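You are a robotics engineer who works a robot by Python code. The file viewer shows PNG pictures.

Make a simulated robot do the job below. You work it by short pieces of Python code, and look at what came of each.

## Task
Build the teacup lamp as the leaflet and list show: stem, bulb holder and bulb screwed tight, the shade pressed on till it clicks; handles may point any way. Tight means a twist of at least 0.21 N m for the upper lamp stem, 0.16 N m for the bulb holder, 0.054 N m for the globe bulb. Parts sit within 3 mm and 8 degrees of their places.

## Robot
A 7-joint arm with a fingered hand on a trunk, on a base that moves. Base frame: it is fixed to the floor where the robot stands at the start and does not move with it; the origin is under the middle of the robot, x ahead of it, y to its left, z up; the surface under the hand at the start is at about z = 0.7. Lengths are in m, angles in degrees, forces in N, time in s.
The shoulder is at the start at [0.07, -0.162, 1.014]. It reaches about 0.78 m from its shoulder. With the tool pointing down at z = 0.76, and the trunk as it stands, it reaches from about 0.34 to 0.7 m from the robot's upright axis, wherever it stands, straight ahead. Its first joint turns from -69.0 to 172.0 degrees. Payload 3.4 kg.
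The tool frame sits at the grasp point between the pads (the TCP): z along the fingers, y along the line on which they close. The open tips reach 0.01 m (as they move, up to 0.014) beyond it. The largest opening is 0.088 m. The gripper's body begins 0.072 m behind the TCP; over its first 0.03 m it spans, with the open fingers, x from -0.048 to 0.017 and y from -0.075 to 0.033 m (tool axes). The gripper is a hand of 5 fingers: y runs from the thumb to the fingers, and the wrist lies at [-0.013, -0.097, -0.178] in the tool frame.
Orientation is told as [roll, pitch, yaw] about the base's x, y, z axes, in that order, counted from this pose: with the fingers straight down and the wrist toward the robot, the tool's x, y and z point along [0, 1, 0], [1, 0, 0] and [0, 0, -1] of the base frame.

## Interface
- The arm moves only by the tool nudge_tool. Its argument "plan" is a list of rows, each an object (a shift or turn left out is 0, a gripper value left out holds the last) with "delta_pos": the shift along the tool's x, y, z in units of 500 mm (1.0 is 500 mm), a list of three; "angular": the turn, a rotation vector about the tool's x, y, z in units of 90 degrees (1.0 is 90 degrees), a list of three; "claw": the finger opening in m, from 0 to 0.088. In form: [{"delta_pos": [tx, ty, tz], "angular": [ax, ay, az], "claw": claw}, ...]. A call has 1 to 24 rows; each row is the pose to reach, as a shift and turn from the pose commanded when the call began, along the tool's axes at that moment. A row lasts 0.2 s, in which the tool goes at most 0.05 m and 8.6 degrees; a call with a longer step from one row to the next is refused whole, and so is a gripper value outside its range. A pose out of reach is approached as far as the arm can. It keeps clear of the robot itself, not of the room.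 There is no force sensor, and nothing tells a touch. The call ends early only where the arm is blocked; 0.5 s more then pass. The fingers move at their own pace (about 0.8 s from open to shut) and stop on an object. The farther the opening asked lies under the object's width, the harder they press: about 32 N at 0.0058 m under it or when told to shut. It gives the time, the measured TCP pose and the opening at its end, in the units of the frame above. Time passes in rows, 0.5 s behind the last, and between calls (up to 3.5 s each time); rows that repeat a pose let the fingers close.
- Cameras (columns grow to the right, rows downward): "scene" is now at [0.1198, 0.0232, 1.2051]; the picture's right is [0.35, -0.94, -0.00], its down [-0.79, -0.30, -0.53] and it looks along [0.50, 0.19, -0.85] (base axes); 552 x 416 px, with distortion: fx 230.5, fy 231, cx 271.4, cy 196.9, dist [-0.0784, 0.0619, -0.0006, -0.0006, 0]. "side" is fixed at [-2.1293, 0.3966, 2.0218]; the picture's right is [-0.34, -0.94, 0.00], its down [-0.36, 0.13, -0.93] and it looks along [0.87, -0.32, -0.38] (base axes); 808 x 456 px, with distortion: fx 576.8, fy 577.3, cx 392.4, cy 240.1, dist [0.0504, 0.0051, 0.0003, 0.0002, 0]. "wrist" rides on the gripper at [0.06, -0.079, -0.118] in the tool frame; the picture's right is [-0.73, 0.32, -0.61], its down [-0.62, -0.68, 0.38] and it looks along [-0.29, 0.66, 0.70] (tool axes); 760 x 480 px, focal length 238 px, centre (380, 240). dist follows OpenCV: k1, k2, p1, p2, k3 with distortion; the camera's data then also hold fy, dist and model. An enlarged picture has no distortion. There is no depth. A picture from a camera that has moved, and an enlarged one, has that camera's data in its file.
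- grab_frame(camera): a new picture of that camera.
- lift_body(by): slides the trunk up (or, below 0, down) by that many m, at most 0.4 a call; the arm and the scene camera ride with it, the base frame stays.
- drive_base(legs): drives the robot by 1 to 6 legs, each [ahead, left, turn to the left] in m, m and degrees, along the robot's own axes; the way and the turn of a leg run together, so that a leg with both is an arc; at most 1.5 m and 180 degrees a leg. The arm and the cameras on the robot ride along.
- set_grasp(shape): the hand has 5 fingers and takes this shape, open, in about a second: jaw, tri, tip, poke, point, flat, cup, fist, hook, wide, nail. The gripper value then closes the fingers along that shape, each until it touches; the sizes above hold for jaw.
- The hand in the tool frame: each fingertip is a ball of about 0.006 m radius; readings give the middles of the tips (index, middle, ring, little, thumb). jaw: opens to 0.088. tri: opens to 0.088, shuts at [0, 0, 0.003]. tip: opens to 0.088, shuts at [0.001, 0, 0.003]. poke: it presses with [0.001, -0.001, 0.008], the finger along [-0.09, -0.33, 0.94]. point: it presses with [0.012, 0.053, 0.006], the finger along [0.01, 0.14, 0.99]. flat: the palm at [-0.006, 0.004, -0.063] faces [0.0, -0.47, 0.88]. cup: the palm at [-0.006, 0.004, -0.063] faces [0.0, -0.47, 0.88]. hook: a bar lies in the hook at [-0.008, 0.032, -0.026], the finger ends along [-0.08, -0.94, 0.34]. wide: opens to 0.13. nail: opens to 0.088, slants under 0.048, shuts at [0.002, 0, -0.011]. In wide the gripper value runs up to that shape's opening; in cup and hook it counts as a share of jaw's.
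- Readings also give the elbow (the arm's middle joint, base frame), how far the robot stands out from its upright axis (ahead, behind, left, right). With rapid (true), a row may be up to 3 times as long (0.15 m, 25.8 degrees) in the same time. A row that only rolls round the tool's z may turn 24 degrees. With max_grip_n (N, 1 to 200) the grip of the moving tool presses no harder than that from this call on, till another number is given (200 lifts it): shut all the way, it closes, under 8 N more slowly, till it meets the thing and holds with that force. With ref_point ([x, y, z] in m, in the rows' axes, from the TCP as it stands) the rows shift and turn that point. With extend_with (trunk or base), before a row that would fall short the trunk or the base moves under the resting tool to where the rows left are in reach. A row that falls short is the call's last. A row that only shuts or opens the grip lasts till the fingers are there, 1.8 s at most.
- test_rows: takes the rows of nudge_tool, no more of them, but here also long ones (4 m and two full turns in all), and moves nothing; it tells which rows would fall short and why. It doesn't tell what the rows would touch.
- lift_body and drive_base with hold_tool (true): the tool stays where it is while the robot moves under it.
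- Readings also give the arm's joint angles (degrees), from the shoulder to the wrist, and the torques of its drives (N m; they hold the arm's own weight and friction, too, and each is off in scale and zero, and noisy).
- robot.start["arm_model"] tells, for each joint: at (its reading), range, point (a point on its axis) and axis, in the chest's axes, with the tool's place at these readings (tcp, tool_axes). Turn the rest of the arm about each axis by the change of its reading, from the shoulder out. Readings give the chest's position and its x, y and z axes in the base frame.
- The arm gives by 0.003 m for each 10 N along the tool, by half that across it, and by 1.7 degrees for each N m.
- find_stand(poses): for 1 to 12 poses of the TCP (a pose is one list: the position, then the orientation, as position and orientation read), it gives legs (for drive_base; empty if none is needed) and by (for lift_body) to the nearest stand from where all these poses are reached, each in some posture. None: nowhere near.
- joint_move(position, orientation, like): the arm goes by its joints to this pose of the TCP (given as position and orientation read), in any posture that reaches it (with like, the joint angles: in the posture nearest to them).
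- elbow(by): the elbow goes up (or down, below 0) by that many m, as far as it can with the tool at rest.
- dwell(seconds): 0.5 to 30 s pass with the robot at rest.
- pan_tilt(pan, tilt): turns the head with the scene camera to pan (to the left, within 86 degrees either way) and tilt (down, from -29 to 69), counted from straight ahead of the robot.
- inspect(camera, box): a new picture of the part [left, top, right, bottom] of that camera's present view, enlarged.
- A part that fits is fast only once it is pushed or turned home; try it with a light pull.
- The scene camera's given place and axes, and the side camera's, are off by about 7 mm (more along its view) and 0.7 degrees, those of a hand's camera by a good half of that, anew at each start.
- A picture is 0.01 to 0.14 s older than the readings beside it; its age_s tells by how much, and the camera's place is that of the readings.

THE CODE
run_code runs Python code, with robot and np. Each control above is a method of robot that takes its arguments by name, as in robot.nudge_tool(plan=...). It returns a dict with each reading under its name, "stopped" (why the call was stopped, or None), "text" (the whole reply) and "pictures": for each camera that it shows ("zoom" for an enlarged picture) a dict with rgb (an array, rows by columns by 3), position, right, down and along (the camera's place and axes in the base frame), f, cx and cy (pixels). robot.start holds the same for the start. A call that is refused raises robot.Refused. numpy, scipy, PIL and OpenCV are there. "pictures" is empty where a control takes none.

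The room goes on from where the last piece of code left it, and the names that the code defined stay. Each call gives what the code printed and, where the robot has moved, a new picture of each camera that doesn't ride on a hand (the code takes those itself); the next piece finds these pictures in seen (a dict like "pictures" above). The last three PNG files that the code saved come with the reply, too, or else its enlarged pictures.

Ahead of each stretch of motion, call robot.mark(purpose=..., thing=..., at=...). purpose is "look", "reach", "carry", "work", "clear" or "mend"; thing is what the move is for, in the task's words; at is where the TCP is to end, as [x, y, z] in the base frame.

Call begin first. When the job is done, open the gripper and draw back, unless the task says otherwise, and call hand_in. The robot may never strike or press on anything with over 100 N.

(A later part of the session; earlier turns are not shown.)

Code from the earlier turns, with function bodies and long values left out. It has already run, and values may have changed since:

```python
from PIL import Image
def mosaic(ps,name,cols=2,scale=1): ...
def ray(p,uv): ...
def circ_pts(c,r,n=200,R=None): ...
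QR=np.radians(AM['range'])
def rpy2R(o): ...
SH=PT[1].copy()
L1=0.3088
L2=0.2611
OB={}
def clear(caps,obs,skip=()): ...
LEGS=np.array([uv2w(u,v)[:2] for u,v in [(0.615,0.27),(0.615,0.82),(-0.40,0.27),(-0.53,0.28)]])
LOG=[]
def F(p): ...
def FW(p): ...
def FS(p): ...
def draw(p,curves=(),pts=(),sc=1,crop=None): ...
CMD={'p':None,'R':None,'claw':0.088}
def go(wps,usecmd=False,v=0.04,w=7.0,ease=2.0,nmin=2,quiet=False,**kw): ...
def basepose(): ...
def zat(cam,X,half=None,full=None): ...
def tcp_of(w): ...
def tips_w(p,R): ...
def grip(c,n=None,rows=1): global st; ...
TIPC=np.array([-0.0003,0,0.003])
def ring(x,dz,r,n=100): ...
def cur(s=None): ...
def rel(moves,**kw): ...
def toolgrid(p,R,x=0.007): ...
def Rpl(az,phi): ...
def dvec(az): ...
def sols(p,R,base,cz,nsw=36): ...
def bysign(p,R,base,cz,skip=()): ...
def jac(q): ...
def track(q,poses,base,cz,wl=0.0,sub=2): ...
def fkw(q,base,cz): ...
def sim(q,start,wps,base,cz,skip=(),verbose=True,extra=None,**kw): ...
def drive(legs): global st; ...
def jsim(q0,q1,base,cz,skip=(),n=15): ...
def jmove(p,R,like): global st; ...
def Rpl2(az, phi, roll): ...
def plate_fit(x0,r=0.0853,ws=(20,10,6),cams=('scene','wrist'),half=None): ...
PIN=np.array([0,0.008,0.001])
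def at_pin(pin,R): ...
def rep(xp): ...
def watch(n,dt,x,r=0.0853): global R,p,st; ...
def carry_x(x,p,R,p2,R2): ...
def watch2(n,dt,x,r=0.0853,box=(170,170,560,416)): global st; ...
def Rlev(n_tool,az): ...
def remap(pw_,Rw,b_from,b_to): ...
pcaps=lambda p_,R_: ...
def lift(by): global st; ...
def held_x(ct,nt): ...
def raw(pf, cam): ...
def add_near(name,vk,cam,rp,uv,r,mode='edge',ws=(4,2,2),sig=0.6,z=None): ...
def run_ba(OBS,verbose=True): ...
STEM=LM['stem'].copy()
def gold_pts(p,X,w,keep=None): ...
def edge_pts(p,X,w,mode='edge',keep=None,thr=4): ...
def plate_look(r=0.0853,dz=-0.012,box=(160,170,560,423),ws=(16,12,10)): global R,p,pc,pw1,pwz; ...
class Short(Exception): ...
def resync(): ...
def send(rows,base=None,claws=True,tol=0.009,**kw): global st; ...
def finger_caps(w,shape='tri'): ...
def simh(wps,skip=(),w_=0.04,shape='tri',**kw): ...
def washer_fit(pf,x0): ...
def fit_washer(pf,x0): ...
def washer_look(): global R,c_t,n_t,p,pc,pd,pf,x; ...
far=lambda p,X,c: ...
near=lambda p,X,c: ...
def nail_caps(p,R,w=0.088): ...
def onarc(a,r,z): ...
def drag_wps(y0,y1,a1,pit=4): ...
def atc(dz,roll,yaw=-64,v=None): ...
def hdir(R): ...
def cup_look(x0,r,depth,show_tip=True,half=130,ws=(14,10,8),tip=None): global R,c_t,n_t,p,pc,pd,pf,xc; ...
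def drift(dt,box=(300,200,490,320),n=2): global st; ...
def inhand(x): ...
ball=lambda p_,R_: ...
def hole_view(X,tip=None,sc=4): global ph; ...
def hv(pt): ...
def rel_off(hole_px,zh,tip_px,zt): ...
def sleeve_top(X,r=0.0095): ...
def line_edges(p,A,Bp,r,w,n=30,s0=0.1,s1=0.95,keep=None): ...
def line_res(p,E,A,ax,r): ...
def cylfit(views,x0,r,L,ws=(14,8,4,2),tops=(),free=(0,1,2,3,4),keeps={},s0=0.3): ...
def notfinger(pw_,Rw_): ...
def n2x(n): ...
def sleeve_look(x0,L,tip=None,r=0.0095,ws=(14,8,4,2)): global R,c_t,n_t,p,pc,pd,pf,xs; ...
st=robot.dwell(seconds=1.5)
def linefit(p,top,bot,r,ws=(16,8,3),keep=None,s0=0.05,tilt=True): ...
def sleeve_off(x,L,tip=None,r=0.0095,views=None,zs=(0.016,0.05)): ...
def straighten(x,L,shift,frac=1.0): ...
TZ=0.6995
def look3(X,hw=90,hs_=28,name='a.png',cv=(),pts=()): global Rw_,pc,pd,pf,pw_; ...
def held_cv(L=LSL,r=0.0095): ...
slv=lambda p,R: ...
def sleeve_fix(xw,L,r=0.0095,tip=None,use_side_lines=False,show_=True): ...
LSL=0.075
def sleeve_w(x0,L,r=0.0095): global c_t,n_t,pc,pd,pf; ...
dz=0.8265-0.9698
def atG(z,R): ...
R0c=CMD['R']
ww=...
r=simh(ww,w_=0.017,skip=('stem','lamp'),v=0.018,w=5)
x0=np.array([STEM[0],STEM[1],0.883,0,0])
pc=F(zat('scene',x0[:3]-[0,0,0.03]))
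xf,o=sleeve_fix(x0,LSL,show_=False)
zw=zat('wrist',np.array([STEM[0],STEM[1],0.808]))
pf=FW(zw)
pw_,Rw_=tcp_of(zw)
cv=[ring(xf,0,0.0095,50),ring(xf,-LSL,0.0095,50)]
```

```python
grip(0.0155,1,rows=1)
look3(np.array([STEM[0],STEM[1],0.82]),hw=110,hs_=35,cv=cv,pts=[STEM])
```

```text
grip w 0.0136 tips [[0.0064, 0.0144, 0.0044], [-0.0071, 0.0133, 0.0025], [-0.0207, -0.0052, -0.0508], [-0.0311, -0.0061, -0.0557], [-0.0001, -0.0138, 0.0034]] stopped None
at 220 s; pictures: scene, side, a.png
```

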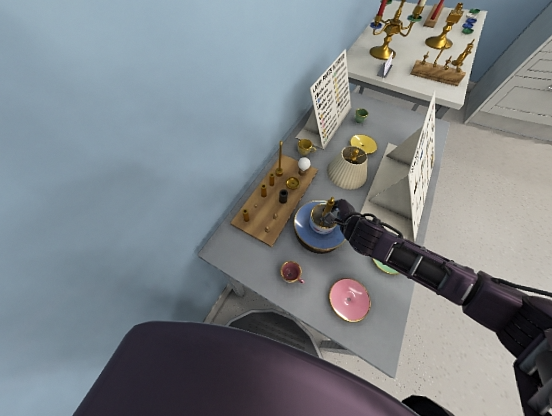

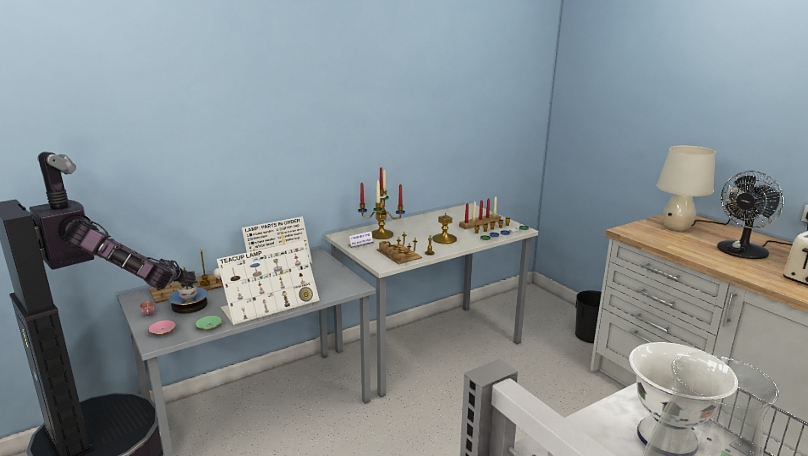

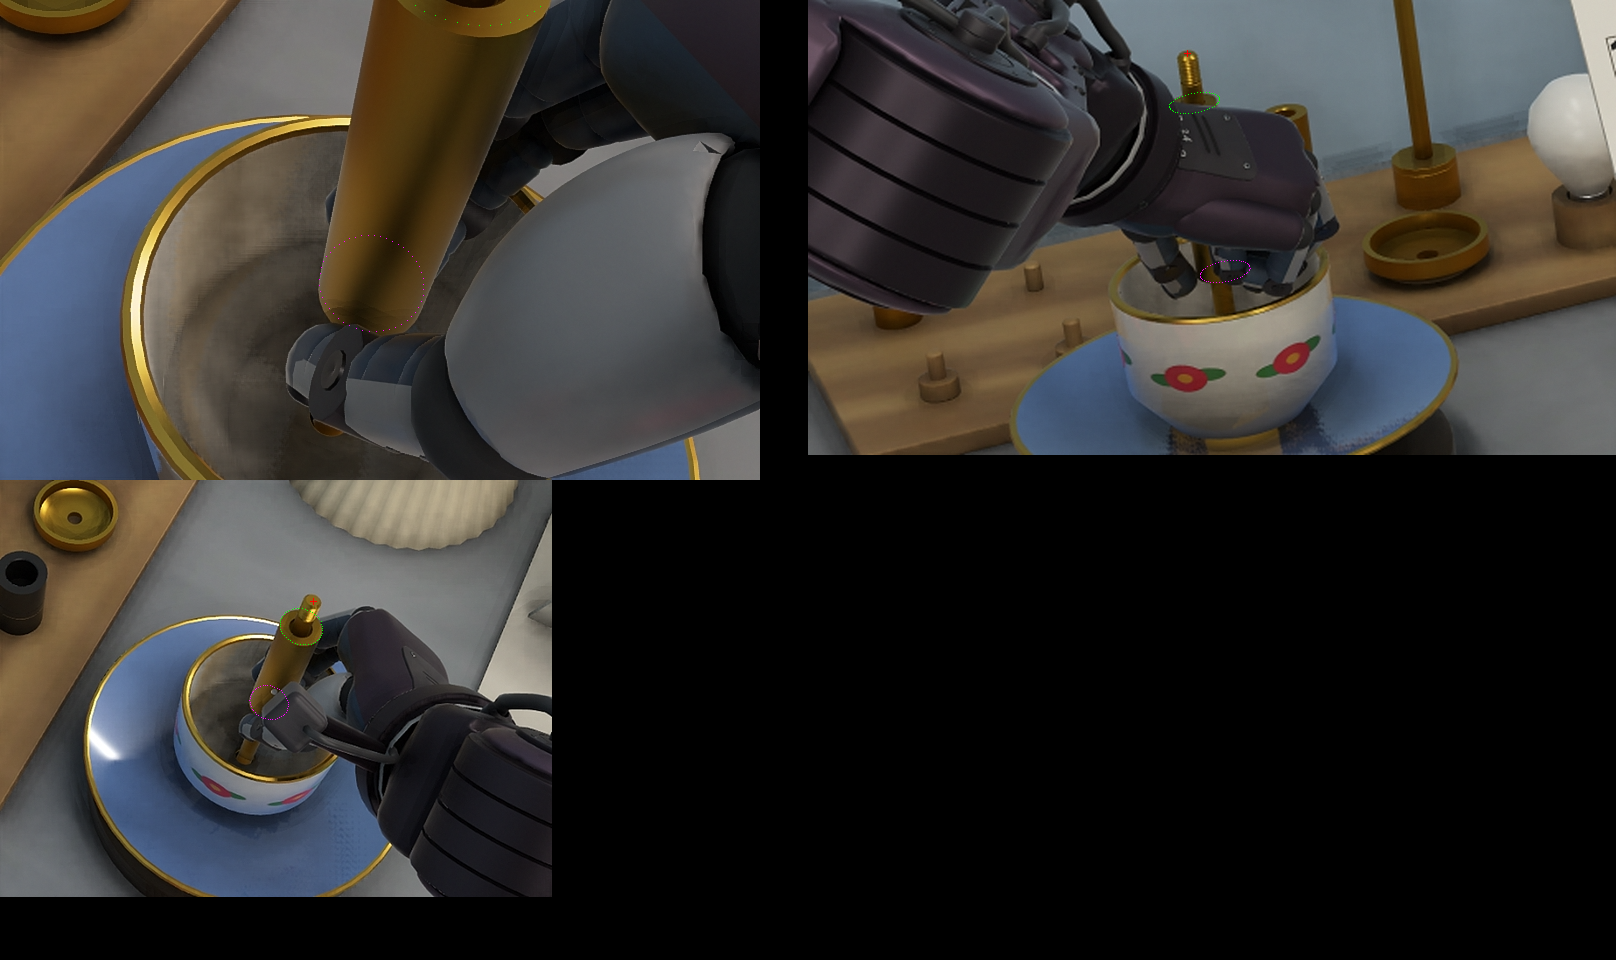

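```python
rel([[0,0,0.012]],v=0.005)
print(st['fingertips'],st['grip_width'])
look3(np.array([STEM[0],STEM[1],0.82]),hw=110,hs_=35,cv=cv,pts=[STEM])
```

```text
t 221.4 pos [0.4804, 0.4914, 0.8193] rpy [30.3, 0.0, -75.1] w 0.0156 q [49.0, 39.5, -87.4, 106.6, 10.3, -48.9, 108.8] elbow [0.1098, 0.5725, 1.0413] chest z 1.2093 stopped None
  rows 5 err mm [-1.9 -0.4  0.1] deg [ 0.06 -0.29 -0.12]
[[0.0064, 0.0144, 0.0044], [-0.007, 0.0143, 0.003], [-0.0207, -0.0052, -0.0508], [-0.0311, -0.0061, -0.0557], [0.0004, -0.0149, 0.0029]] 0.0156
at 222 s; pictures: scene, side, a.png
```

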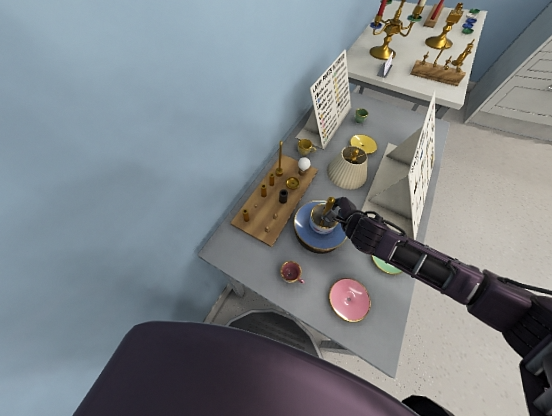

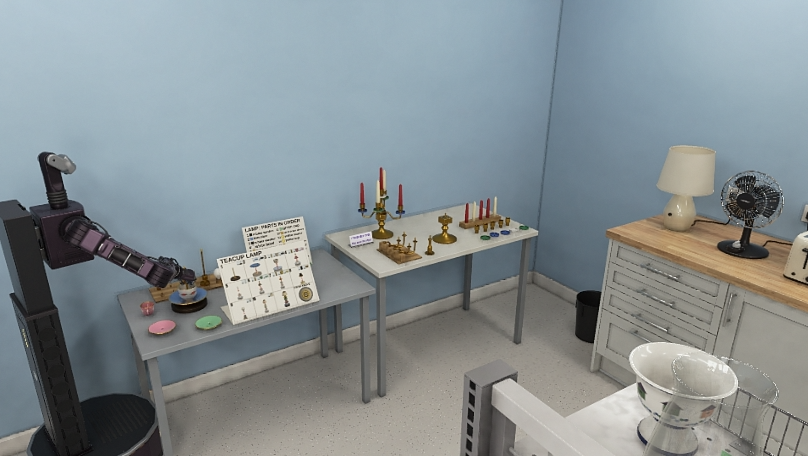

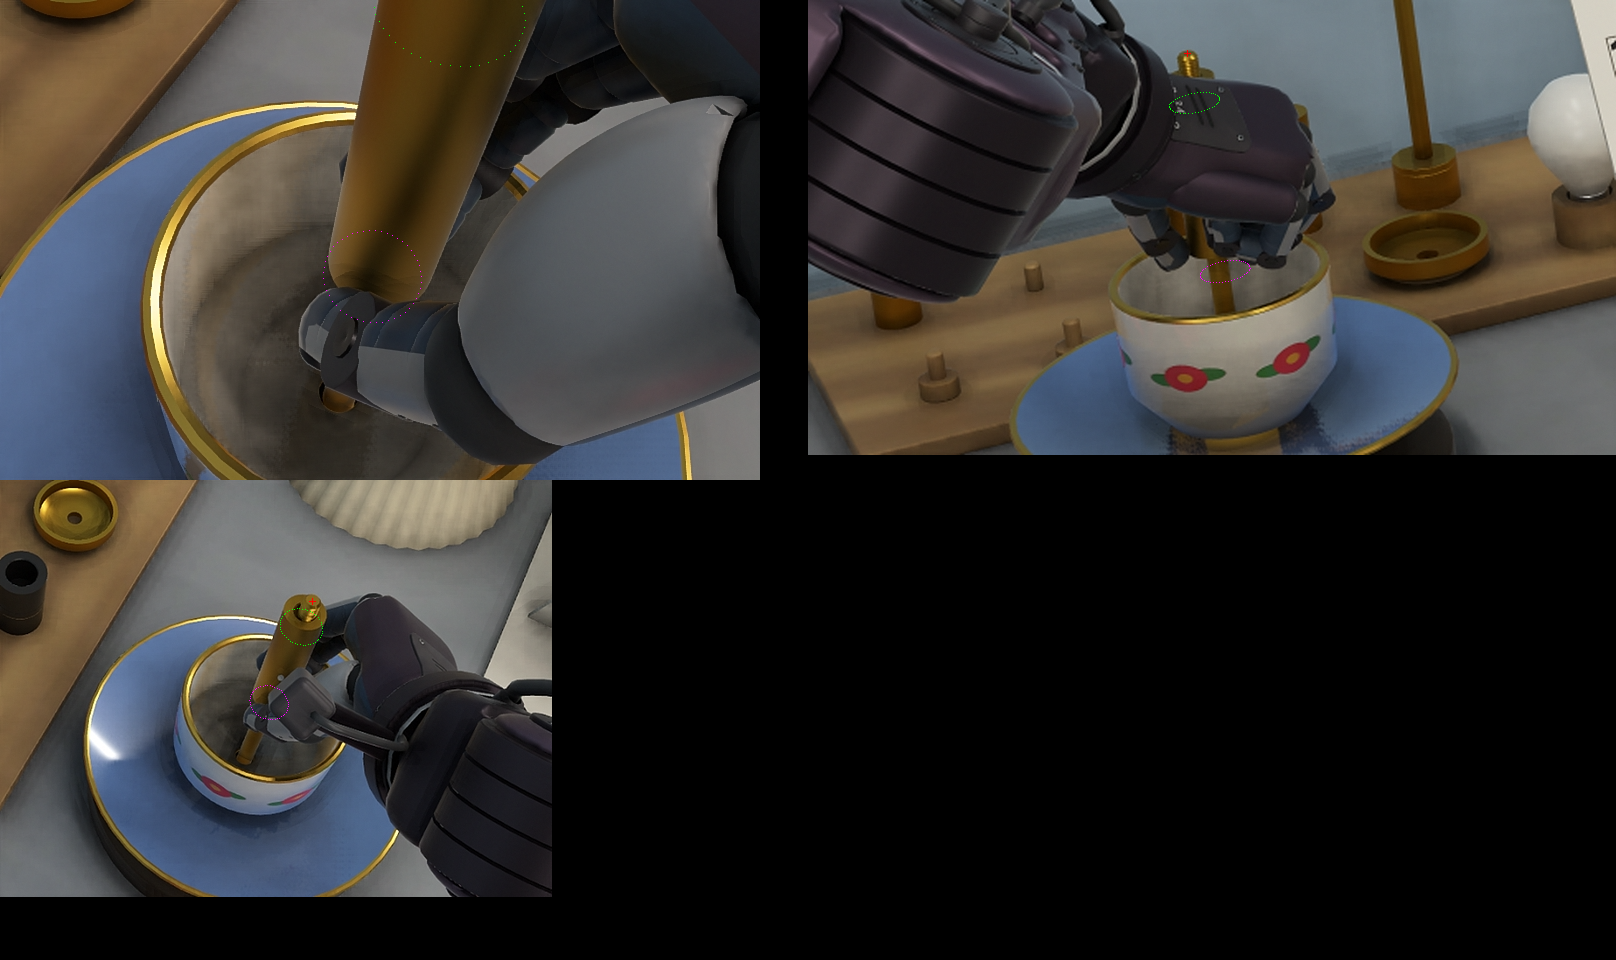

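```python
rel([[0.0005,0,-0.0175]],v=0.007)
grip(0.0188,1,rows=2)
look3(np.array([STEM[0],STEM[1],0.82]),hw=110,hs_=35,cv=cv,pts=[STEM])
```

```text
t 223.1 pos [0.4808, 0.4937, 0.8015] rpy [30.3, 0.0, -75.1] w 0.0122 q [46.9, 38.4, -87.1, 103.5, 8.1, -46.7, 109.1] elbow [0.1152, 0.5763, 1.0339] chest z 1.2093 stopped None
  rows 5 err mm [-2.   0.5 -0.3] deg [ 0.05 -0.25 -0.11]
grip w 0.0185 tips [[0.0066, 0.0149, 0.0039], [-0.0069, 0.0155, 0.0033], [-0.0207, -0.0052, -0.0508], [-0.0311, -0.0061, -0.0557], [0.0003, -0.0161, 0.0024]] stopped None
at 224 s; pictures: scene, side, a.png
```

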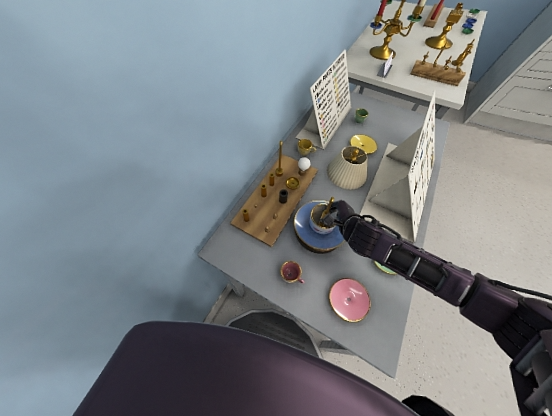

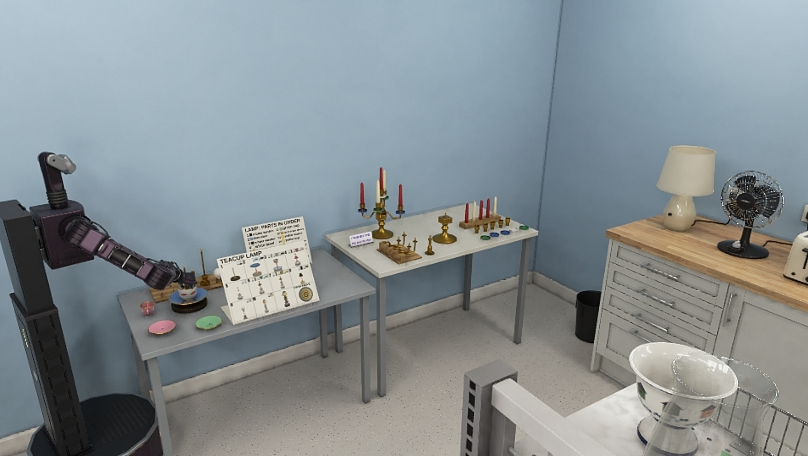

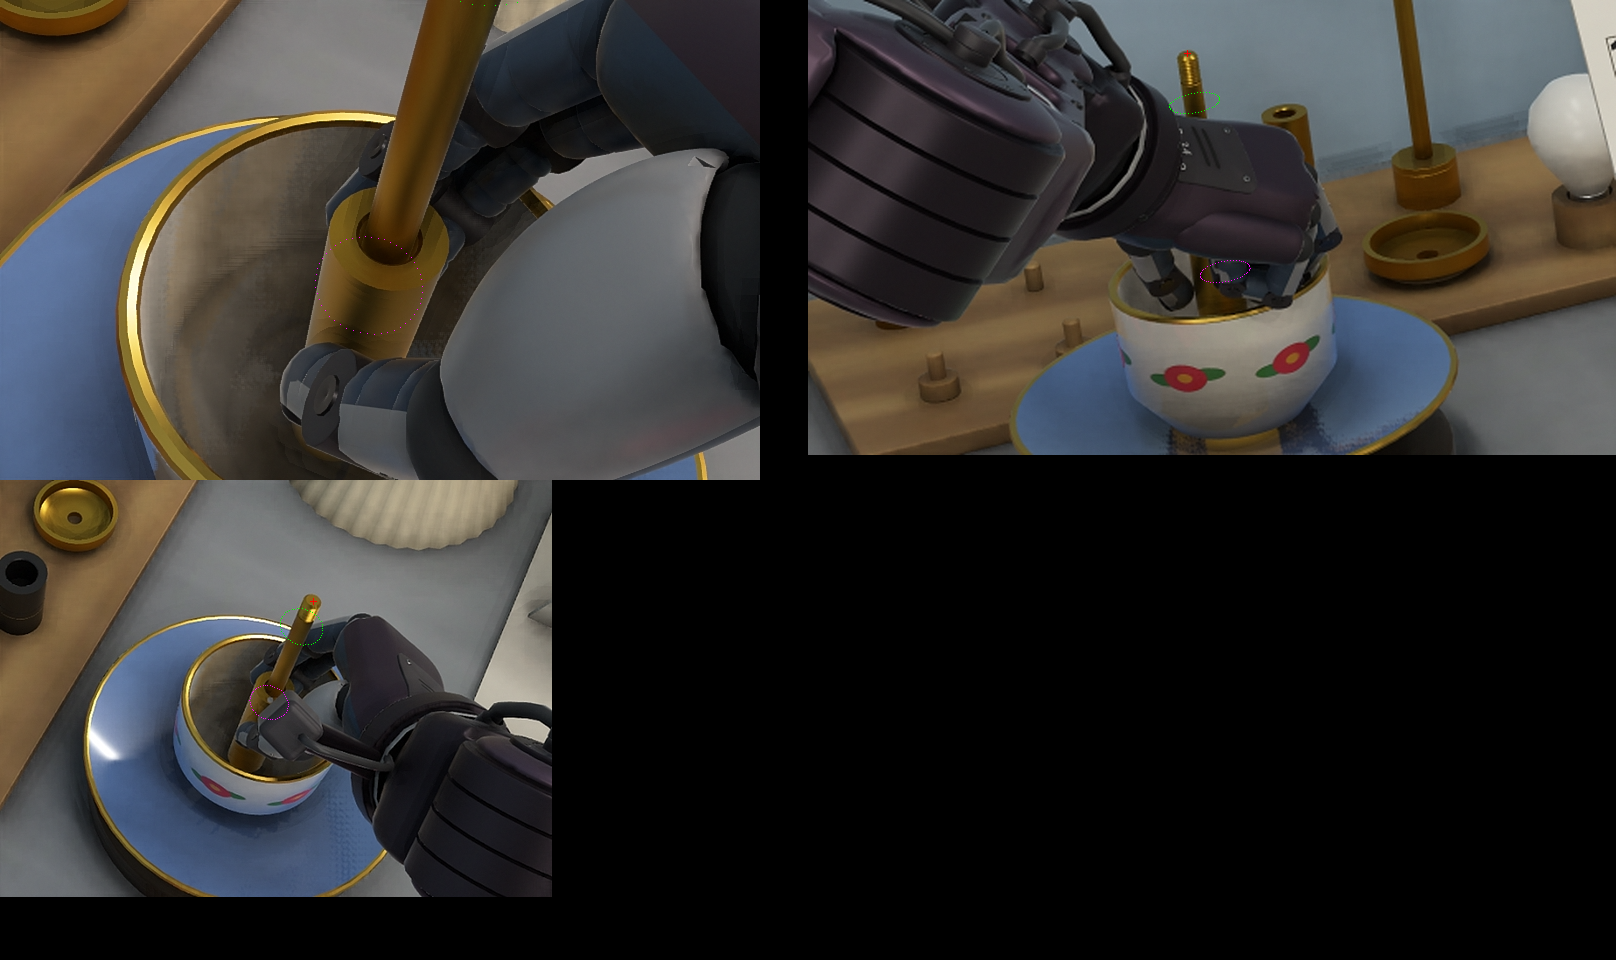

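```python
for e in LOG:
    s=e['st']
    if s.get('shape')=='wide': print(e['tag'],s['grip_width'],s['fingertips'],[k for k in e if k not in('tag','st')])
PS=np.array([0.2897,0.6077,0.7135])
b,cz=basepose()
for yaw in(-30,-45,-60,-75,-90,-105):
    print(yaw,bysign(PS,rpy2R([26,0,yaw]),b,cz,skip=('psaucer',)))
print()
for yaw in(-45,-60,-75):
    print(yaw,bysign(STEM+[0,0,0.02],rpy2R([26,0,yaw]),b,cz))
```

```text
-30  | m46 [ 28  62 -86  98 114 -11 -40] ez1.06 c0.16 | m41 [  43   61 -106   98  -19    6   99] ez1.08 c0.16
-45  | m41 [ 23  63 -84 103  -4  -6  86] ez1.06 c0.18 | m37 [  38   62 -105  103  127   10  -39] ez1.07 c0.18
-60  | m36 [ 18  63 -83 108 -32 -21 121] ez1.05 c0.20 | m27 [  34   62 -104  108  137   26  -42] ez1.07 c0.20
-75  | m33 [ 15  61 -84 111 -34 -37 131] ez1.04 c0.22 | m24 [  44   58 -122  111  140   48  -28] ez1.07 c0.22
-90  | m30 [  1  56 -68 114 -31 -49 129] ez1.01 c0.21 | m17 [  28   57 -104  114  147   59  -32] ez1.04 c0.21
-105  | m29 [-24  38 -35 115 -30 -52 111] ez0.97 c0.19 | m15 [ -8  48 -58 115 149  61 -50] ez0.99 c0.19

-45  | m36 [  79   45 -104  108   57  -31   65] ez1.16 c0.14 | m36 [  79   45 -104  108 -123   31 -115] ez1.16 c0.14
-60  | m29 [  88   42 -116  115   31  -38  107] ez1.19 c0.16 | m23 [  56   44  -75  115 -141   54 -104] ez1.08 c0.16
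-75  | m24 [  85   39 -114  120   24  -55  125] ez1.18 c0.17 | m10 [  65   43  -88  120 -154   63  -75] ez1.11 c0.17
at 224 s; pictures: none, as the robot has not moved
```

```python
R0c=CMD['R'];p0=CMD['p'].copy()
Rs=rpy2R([26,0,-75])
ph_=PS+[0,0,0.055]
ww=[(p0-R0c[:,2]*0.05,R0c,0.03),(np.array([0.39,0.52,0.85]),Rs,0.05),(ph_,Rs,0.088)]
r=simh(ww,w_=0.03,skip=('lamp',))
robot.mark(purpose='clear',thing='long brass sleeve',at=[float(x) for x in ww[0][0]])
grip(0.03,14)
robot.mark(purpose='reach',thing='pink saucer',at=[float(x) for x in PS])
go(ww,usecmd=True,v=0.035)
st=robot.set_grasp(shape='wide');CMD['claw']=0.13;print(st['grip_width'],st['fingertips'])
look3(PS+[0,0,0.03],hw=190,hs_=45,cv=[circ_pts(PS,0.056)])
```

```text
q [ 23  68 -90 124 -27 -43 127] margin 17 err 0.000 |q6|min 43 dq 9 ez 1.04 arm 0.106 stem hand 0.006 bowl rows 10
grip w 0.0298 tips [[0.0066, 0.021, 0.0038], [-0.0069, 0.0216, 0.0034], [-0.0209, -0.0051, -0.0469], [-0.0315, -0.0062, -0.0527], [-0.0005, -0.0214, 0.0021]] stopped None
t 228.5 pos [0.2887, 0.6067, 0.7653] rpy [26.2, -0.1, -74.9] w 0.0835 q [22.8, 66.9, -90.2, 123.7, -27.4, -43.4, 127.3] elbow [-0.0353, 0.6617, 1.0738] chest z 1.2101 stopped None
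  rows 11 err mm [-1.4 -1.  -2.9] deg [-0.04 -0.19  0.11]
0.1282 [[0.005, 0.0713, -0.012], [-0.0087, 0.0699, -0.0097], [-0.0226, 0.064, -0.0093], [-0.0399, 0.0587, -0.0248], [0.0001, -0.0712, -0.012]]
at 229 s; pictures: scene, side, a.png
```

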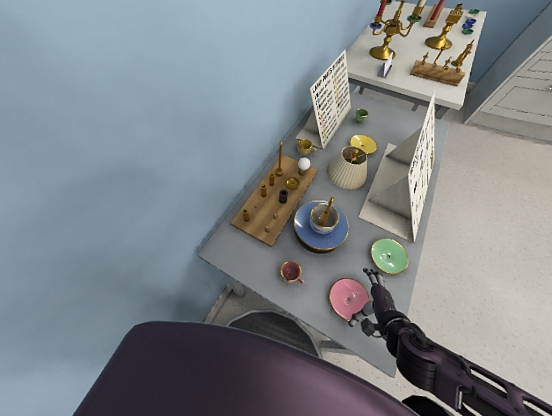

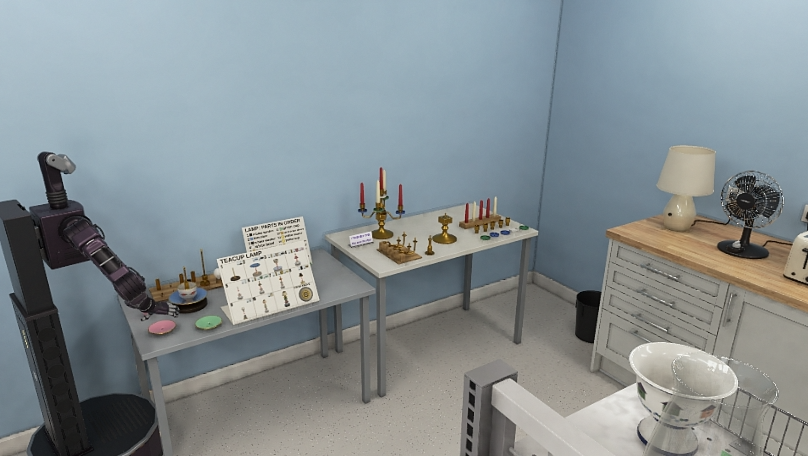

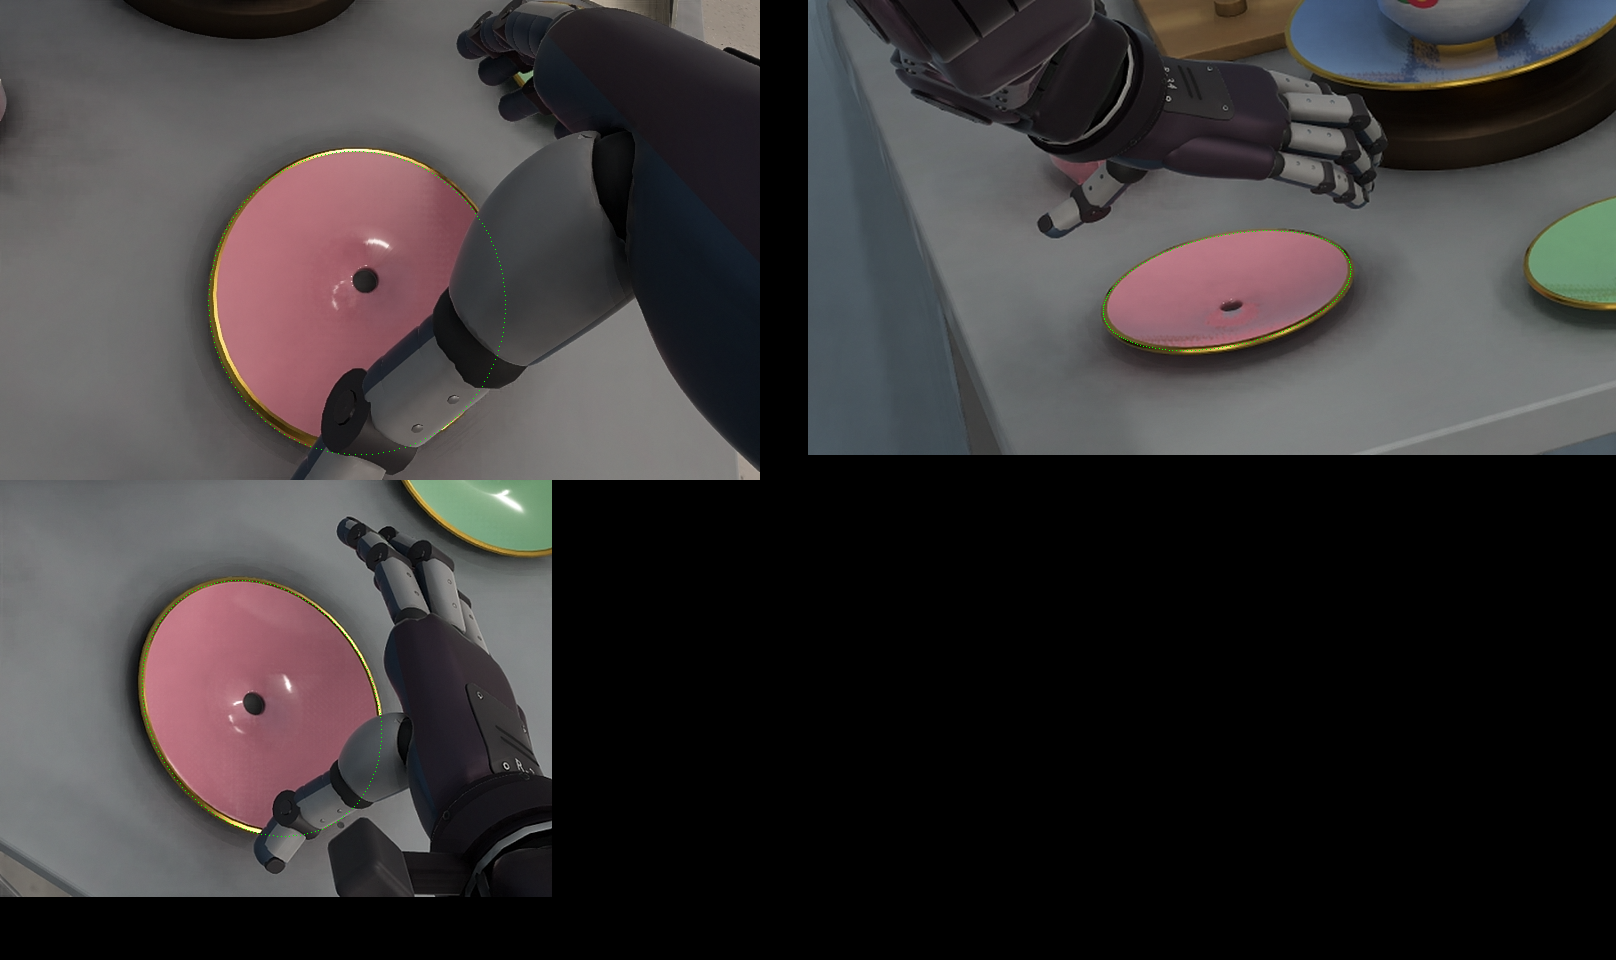

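```python
p,R=cur()
pd=FS(zat('side',p+[0,0,0.0],half=34));pc=F(zat('scene',p+[-0.01,0.0,0.02]))
def tproj(pp,R,p):
    T=tips_w(p,R);return draw(pp,[],pts=list(T),sc=2)
im1=tproj(pd,R,p);im2=tproj(pc,R,p)
Image.fromarray(im1).save('a.png');Image.fromarray(im2).save('b.png')
pd2=FS(zat('side',PS,half=20));Image.fromarray(draw(pd2,[circ_pts(PS,0.056,60),circ_pts(np.array([PS[0],PS[1],TZ]),0.056,60),circ_pts(np.array([PS[0],PS[1],TZ]),0.025,40)],sc=2)).save('c.png')
```

```text
at 229 s; pictures: a.png, b.png, c.png
```

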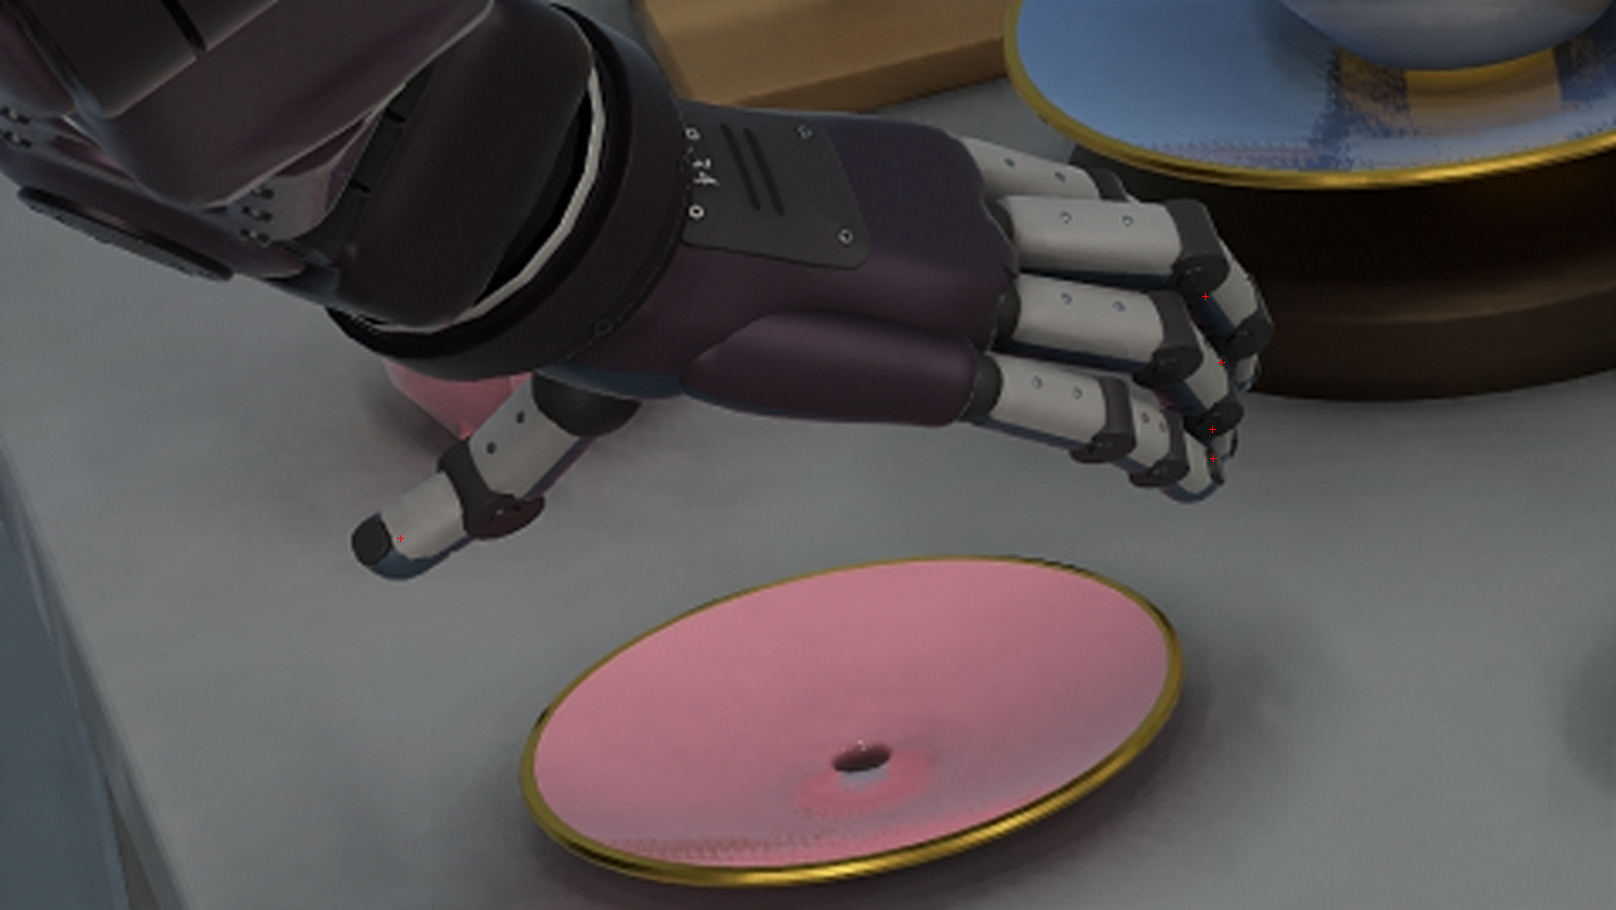

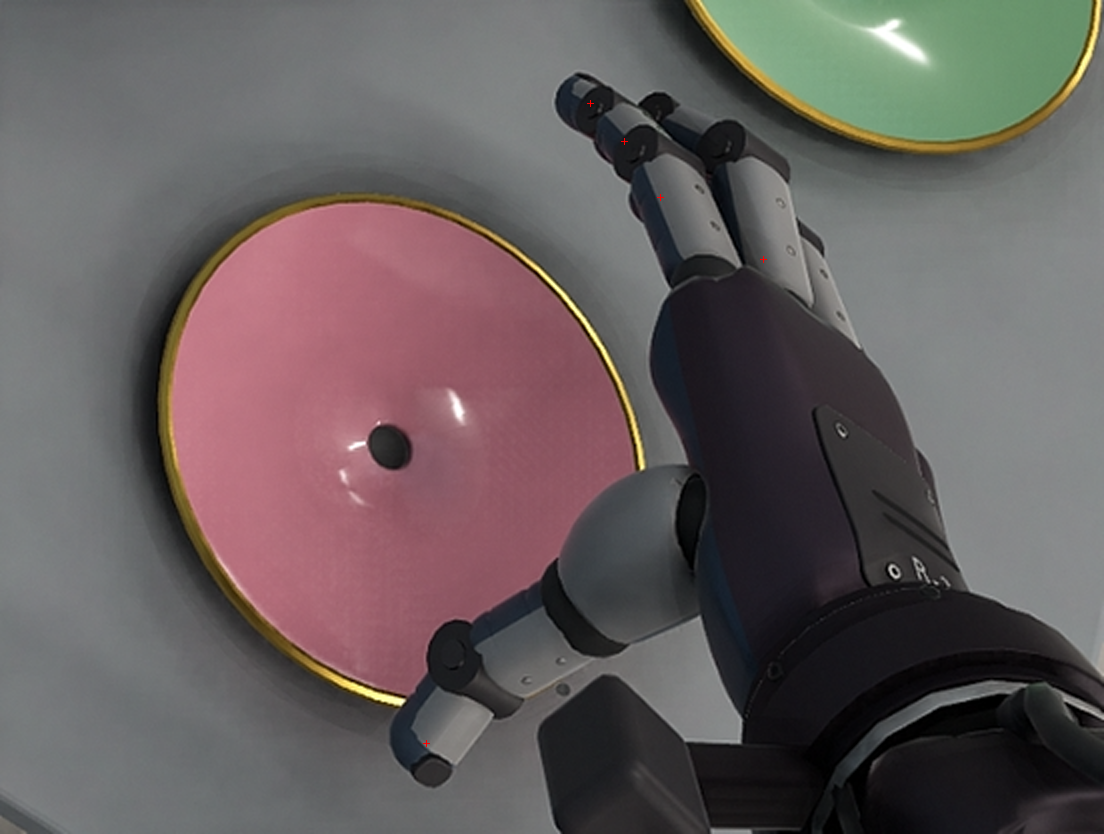

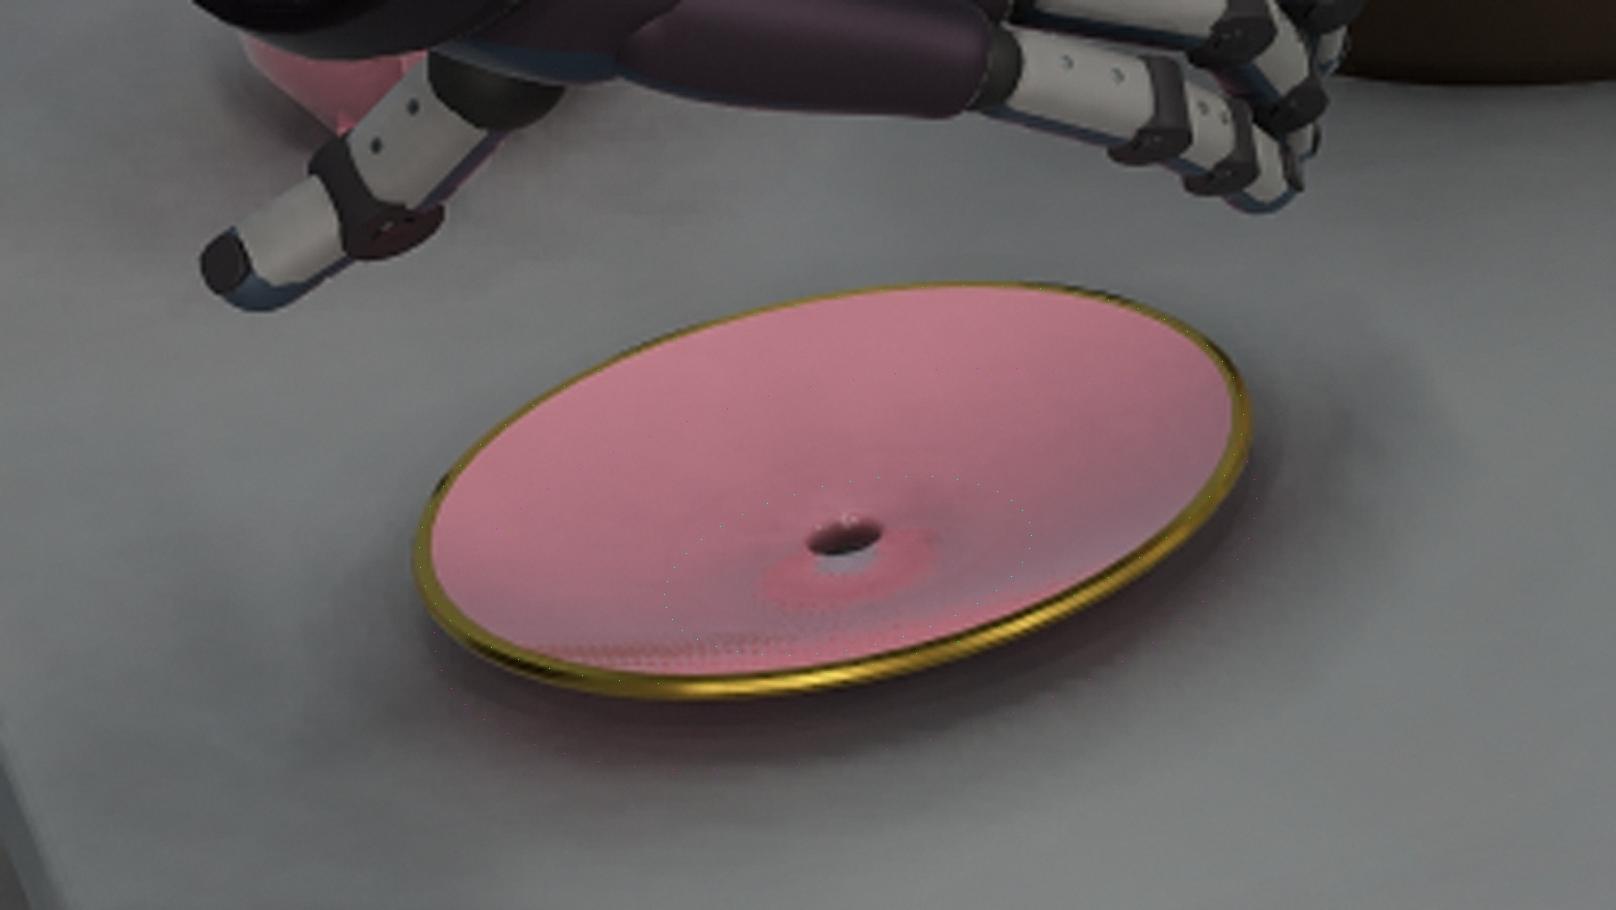

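```python
def ontool(pp,uv,x,p=p,R=R):
    o,v=ray(pp,(np.array(uv)+.5)/2-.5);o=R.T@(o-p);v=R.T@v;return o+v*(x-o[0])/v[0]
for nm,uv,x in[('thumb IP(+x face)',(452,652),0.008),('thumb MCP',(580,607),0.0),('idx DIP',(597,105),0.011),('idx PIP',(637,148),0.0115),('idx MCP',(703,272),0.006),('mid DIP',(657,105),-0.003),('mid PIP',(722,143),-0.002)]:
    print('scene',nm,ontool(pc,uv,x))
for nm,uv,x in[('thumb IP(-x face)',(505,517),-0.008),('thumb MCP',(585,392),0),('mid PIP',(1203,268),-0.016),('mid DIP',(1248,338),-0.015),('ring PIP',(1178,362),-0.03),('ring DIP',(1220,415),-0.029),('lit PIP',(1103,448),-0.044),('lit DIP',(1158,472),-0.045)]:
    print('side',nm,ontool(pd,uv,x))
import glob,os
print(os.getcwd(),len(glob.glob('*.png')),[ (e['tag'],e['st'].get('shape'),e['st'].get('grip_width')) for e in LOG][-25:])
```

```text
scene thumb IP(+x face) [ 0.008  -0.0553 -0.0214]
scene thumb MCP [ 0.     -0.0392 -0.0426]
scene idx DIP [ 0.011   0.0668 -0.0215]
scene idx PIP [ 0.0115  0.0554 -0.0374]
scene idx MCP [ 0.006   0.0299 -0.0583]
scene mid DIP [-0.003   0.0752 -0.0232]
scene mid PIP [-0.002   0.0644 -0.0458]
side thumb IP(-x face) [-0.008  -0.0553 -0.0209]
side thumb MCP [ 0.     -0.0388 -0.04  ]
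side mid PIP [-0.016   0.0644 -0.049 ]
side mid DIP [-0.015   0.0727 -0.0233]
side ring PIP [-0.03    0.0556 -0.0424]
side ring DIP [-0.029   0.0633 -0.0218]
side lit PIP [-0.044   0.038  -0.0424]
side lit DIP [-0.045   0.0474 -0.0322]
/workdir/runs/start0 3 [('start', 'jaw', 0.0875), ('up', 'jaw', 0.0875), ('corner', 'jaw', 0.0875), ('L0', 'jaw', 0.0875), ('A', 'tri', 0.0484), ('B', 'tri', 0.0442), ('Ppre', 'tri', 0.0211), ('Pthread', 'tri', 0.0082), ('drop', 'tri', 0.0386), ('resume', 'tri', 0.011)]
at 229 s; pictures: none, as the robot has not moved
```

```python
print(PIN,TIPC,LEGS,SH,L1,L2,QR.round(2).tolist())
print({k:(v.min(0).round(3).tolist(),v.max(0).round(3).tolist()) for k,v in OB.items()})
```

```text
[0.    0.008 0.001] [-0.0003  0.      0.003 ] [[ 0.127   0.6595]
 [ 0.6634  0.7814]
 [ 0.3519 -0.3302]
 [ 0.3905 -0.4548]] [ 0.0693 -0.1595  0.0004] 0.3088 0.2611 [[-1.15, 2.97], [-0.4, 2.57], [-2.57, 2.57], [0.03, 2.51], [-2.86, 2.86], [-1.41, 1.41], [-3.0, 3.0]]
{'leaflet': ([0.22, -0.096, 0.708], [0.459, 0.348, 0.975]), 'list': ([0.688, -0.156, 0.707], [0.852, 0.198, 0.948]), 'leafback': ([0.238, 0.004, 0.705], [0.442, 0.254, 0.86]), 'wall': ([0.565, -0.294, 0.7], [0.964, 1.462, 1.5]), 's1': ([0.674, 0.619, 0.71], [0.692, 0.637, 0.768]), 's3': ([0.699, 0.509, 0.71], [0.717, 0.527, 0.768]), 's4': ([0.711, 0.455, 0.71], [0.729, 0.473, 0.768]), 'ustem': ([0.728, 0.404, 0.71], [0.737, 0.414, 0.88]), 'holder': ([0.628, 0.472, 0.71], [0.66, 0.504, 0.758]), 'bulb': ([0.646, 0.318, 0.72], [0.694, 0.367, 0.79]), 'collar': ([0.635, 0.386, 0.71], [0.689, 0.439, 0.73]), 'bowl': ([0.441, 0.449, 0.745], [0.525, 0.533, 0.805]), 'pcup': ([0.43, 0.64, 0.7], [0.488, 0.697, 0.749]), 'ycup': ([0.708, 0.218, 0.7], [0.767, 0.277, 0.752]), 'gcup': ([0.643, -0.121, 0.7], [0.703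, -0.061, 0.752]), 'shade': ([0.462, 0.131, 0.7], [0.632, 0.301, 0.828]), 'lamp': ([0.401, 0.409, 0.7], [0.565, 0.573, 0.904]), 'rtable': ([0.351, -0.725, 0.756], [1.006, -0.285, 1.2]), 'plate': ([0.397, 0.405, 0.751], [0.569, 0.577, 0.751]), 'stem': ([0.483, 0.491, 0.74], [0.483, 0.491, 0.899]), 'gsaucer': ([0.208, 0.358, 0.714], [0.323, 0.474, 0.714]), 'psaucer': ([0.232, 0.55, 0.714], [0.347, 0.665, 0.714])}
at 229 s; pictures: none, as the robot has not moved
```

```python
def Rtu(az,phi):
    """thumb under, fingers on top; z_tool points along az, phi below the horizontal"""
    d=dvec(az);up=np.array([0,0,1.]);f=np.radians(phi);z=np.cos(f)*d-np.sin(f)*up;y=np.cos(f)*up+np.sin(f)*d;return np.array([np.cross(y,z),y,z]).T
def bestq(p,R,base,cz,skip=(),sg=None,cond=None,nsw=36):
    out=[]
    for x in sols(p,R,base,cz,nsw):
        if sg is not None and np.sign(x[0][5])!=sg: continue
        if cond and not cond(x[0]): continue
        cl=clear([(x[4],x[1],0.055),(x[1],x[2],0.048)],OB,skip)
        if cl[0]<0.015 or x[1][2]<0.79: continue
        out.append((x[3],x[0],x[1][2],cl))
    return max(out,key=lambda t:t[0]) if out else None
def fmt(b_): return '   --' if b_ is None else 'm%2.0f %s ez%.2f'%(b_[0],b_[1].round().astype(int),b_[2])
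b0,cz=basepose()
for back in(0,0.15,0.3):
    b=(b0[0]-back*dvec(b0[2])[0],b0[1]-back*dvec(b0[2])[1],b0[2])
    for cz_ in(1.21,1.05):
        print('back',back,'cz',cz_)
        for az in(-120,-90,-60,-30,0):
            pk=PS-dvec(az)*0.045+[0,0,0.006];pl=STEM-dvec(az)*0.048
            print('  az',az,'pick',fmt(bestq(pk,Rtu(az,45),b,cz_,('psaucer',),-1)),'| top',fmt(bestq(pl+[0,0,0.02],Rtu(az,8),b,cz_,('psaucer',),-1)),'| low',fmt(bestq(pl-[0,0,0.065],Rtu(az,15),b,cz_,('psaucer',),-1)))
```

```text
back 0 cz 1.21
  az -120 pick m 7 [ -28  -15  -18   79 -116  -74  121] ez0.94 | top    -- | low    --
  az -90 pick m26 [ -37    7  -25   91 -117  -55  127] ez0.95 | top m14 [  -8   -9  -34   85 -138  -65  113] ez0.91 | low    --
  az -60 pick m28 [ -34   34  -36   93 -122  -48  144] ez0.98 | top m32 [  -7   18  -41  100 -131  -49  132] ez0.91 | low m28 [  -6   14  -41   83 -135  -53  141] ez0.91
  az -30 pick m27 [ -34   18    9   84  133  -54 -129] ez0.95 | top m25 [ -10    2    2   95  136  -51 -126] ez0.90 | low m24 [  -7    2    2   78  137  -57 -133] ez0.90
  az 0 pick m10 [ -12   41  -20   66  144  -71 -133] ez0.97 | top m 9 [  36   42  -78   71 -152  -72 -152] ez1.01 | low m 2 [  34   32  -80   48 -157  -79 -150] ez0.98
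back 0 cz 1.05
  az -120 pick m 7 [ -38  -11  -33  120 -109  -74   87] ez0.80 | top    -- | low    --
  az -90 pick m12 [-44  21 -37 132 -95 -63  90] ez0.82 | top    -- | low    --
  az -60 pick m10 [-30  63 -56 134 -90 -66 111] ez0.90 | top m11 [ 23  36 -70 133 -81 -68  86] ez0.81 | low m15 [ 16  35 -70 123 -86 -66  96] ez0.80
  az -30 pick m19 [-44   7  30 125 107 -58 -88] ez0.81 | top m17 [  64   58 -109  127  -88  -64  137] ez0.96 | low m26 [ 40  56 -89 118 -97 -53 141] ez0.90
  az 0 pick m20 [ -37   54    6  108  144  -56 -110] ez0.89 | top m21 [  47   58  -74  104 -143  -49 -151] ez0.93 | low m15 [  53   55  -92   94 -141  -56 -157] ez0.93
back 0.15 cz 1.21
  az -120 pick m 6 [  -1  -14  -19   61 -103  -75  114] ez0.91 | top    -- | low    --
  az -90 pick m28 [ -15    5  -23   83 -103  -47  114] ez0.91 | top m11 [  21  -12  -33   52 -127  -69  121] ez0.94 | low    --
  az -60 pick m36 [ -5  37 -50  85 -99 -43 136] ez0.95 | top m30 [  21   14  -48   72 -119  -51  140] ez0.93 | low m22 [  25   11  -59   52 -115  -59  149] ez0.94
  az -30 pick m32 [  -9   20    2   70  126  -49 -119] ez0.92 | top m25 [  20    2    1   59  139  -56 -131] ez0.93 | low m14 [  28    2    0   30  142  -67 -143] ez0.95
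  az 0 pick    -- | top    -- | low    --
back 0.15 cz 1.05
  az -120 pick    -- | top    -- | low    --
  az -90 pick    -- | top m10 [ 32   2 -52  89 -88 -71  81] ez0.80 | low    --
  az -60 pick m18 [  7  61 -65 126 -61 -58 106] ez0.88 | top m39 [ 27  22 -46 105 -80 -41  98] ez0.80 | low m33 [ 28  25 -57  96 -81 -48 108] ez0.80
  az -30 pick m33 [-21  43  -3 111 124 -21 -88] ez0.83 | top m11 [  72   44 -105   94  -88  -57  161] ez0.97 | low m 8 [  64   41 -104   85  -93  -55  164] ez0.93
  az 0 pick m19 [  5  48 -15  84 135 -62 -97] ez0.84 | top m16 [  64   35  -82   56 -148  -65 -131] ez0.94 | low m 9 [  45   20  -30   40  152  -72 -110] ez0.86
back 0.3 cz 1.21
  az -120 pick    -- | top    -- | low    --
  az -90 pick m29 [ 16   7 -39  53 -84 -52 118] ez0.92 | top    -- | low    --
  az -60 pick m24 [ 24  30 -67  58 -92 -39 148] ez0.96 | top    -- | low    --
  az -30 pick    -- | top    -- | low    --
  az 0 pick    -- | top    -- | low    --
back 0.3 cz 1.05
  az -120 pick    -- | top    -- | low    --
  az -90 pick m 5 [ 25  27 -56  99 -46 -76  87] ez0.80 | top m11 [ 61 -12 -60  26 -82 -68 118] ez0.92 | low    --
  az -60 pick m42 [ 17  44 -47 102 -44 -34  91] ez0.83 | top m35 [ 56  14 -66  58 -86 -46 134] ez0.89 | low m29 [ 52  10 -67  47 -92 -45 143] ez0.87
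  az -30 pick m50 [ 14  35 -15  82 113 -31 -79] ez0.81 | top m24 [  57    2   -1   26  137  -52 -127] ez0.91 | low    --
  az 0 pick    -- | top    -- | low    --
at 229 s; pictures: none, as the robot has not moved
```

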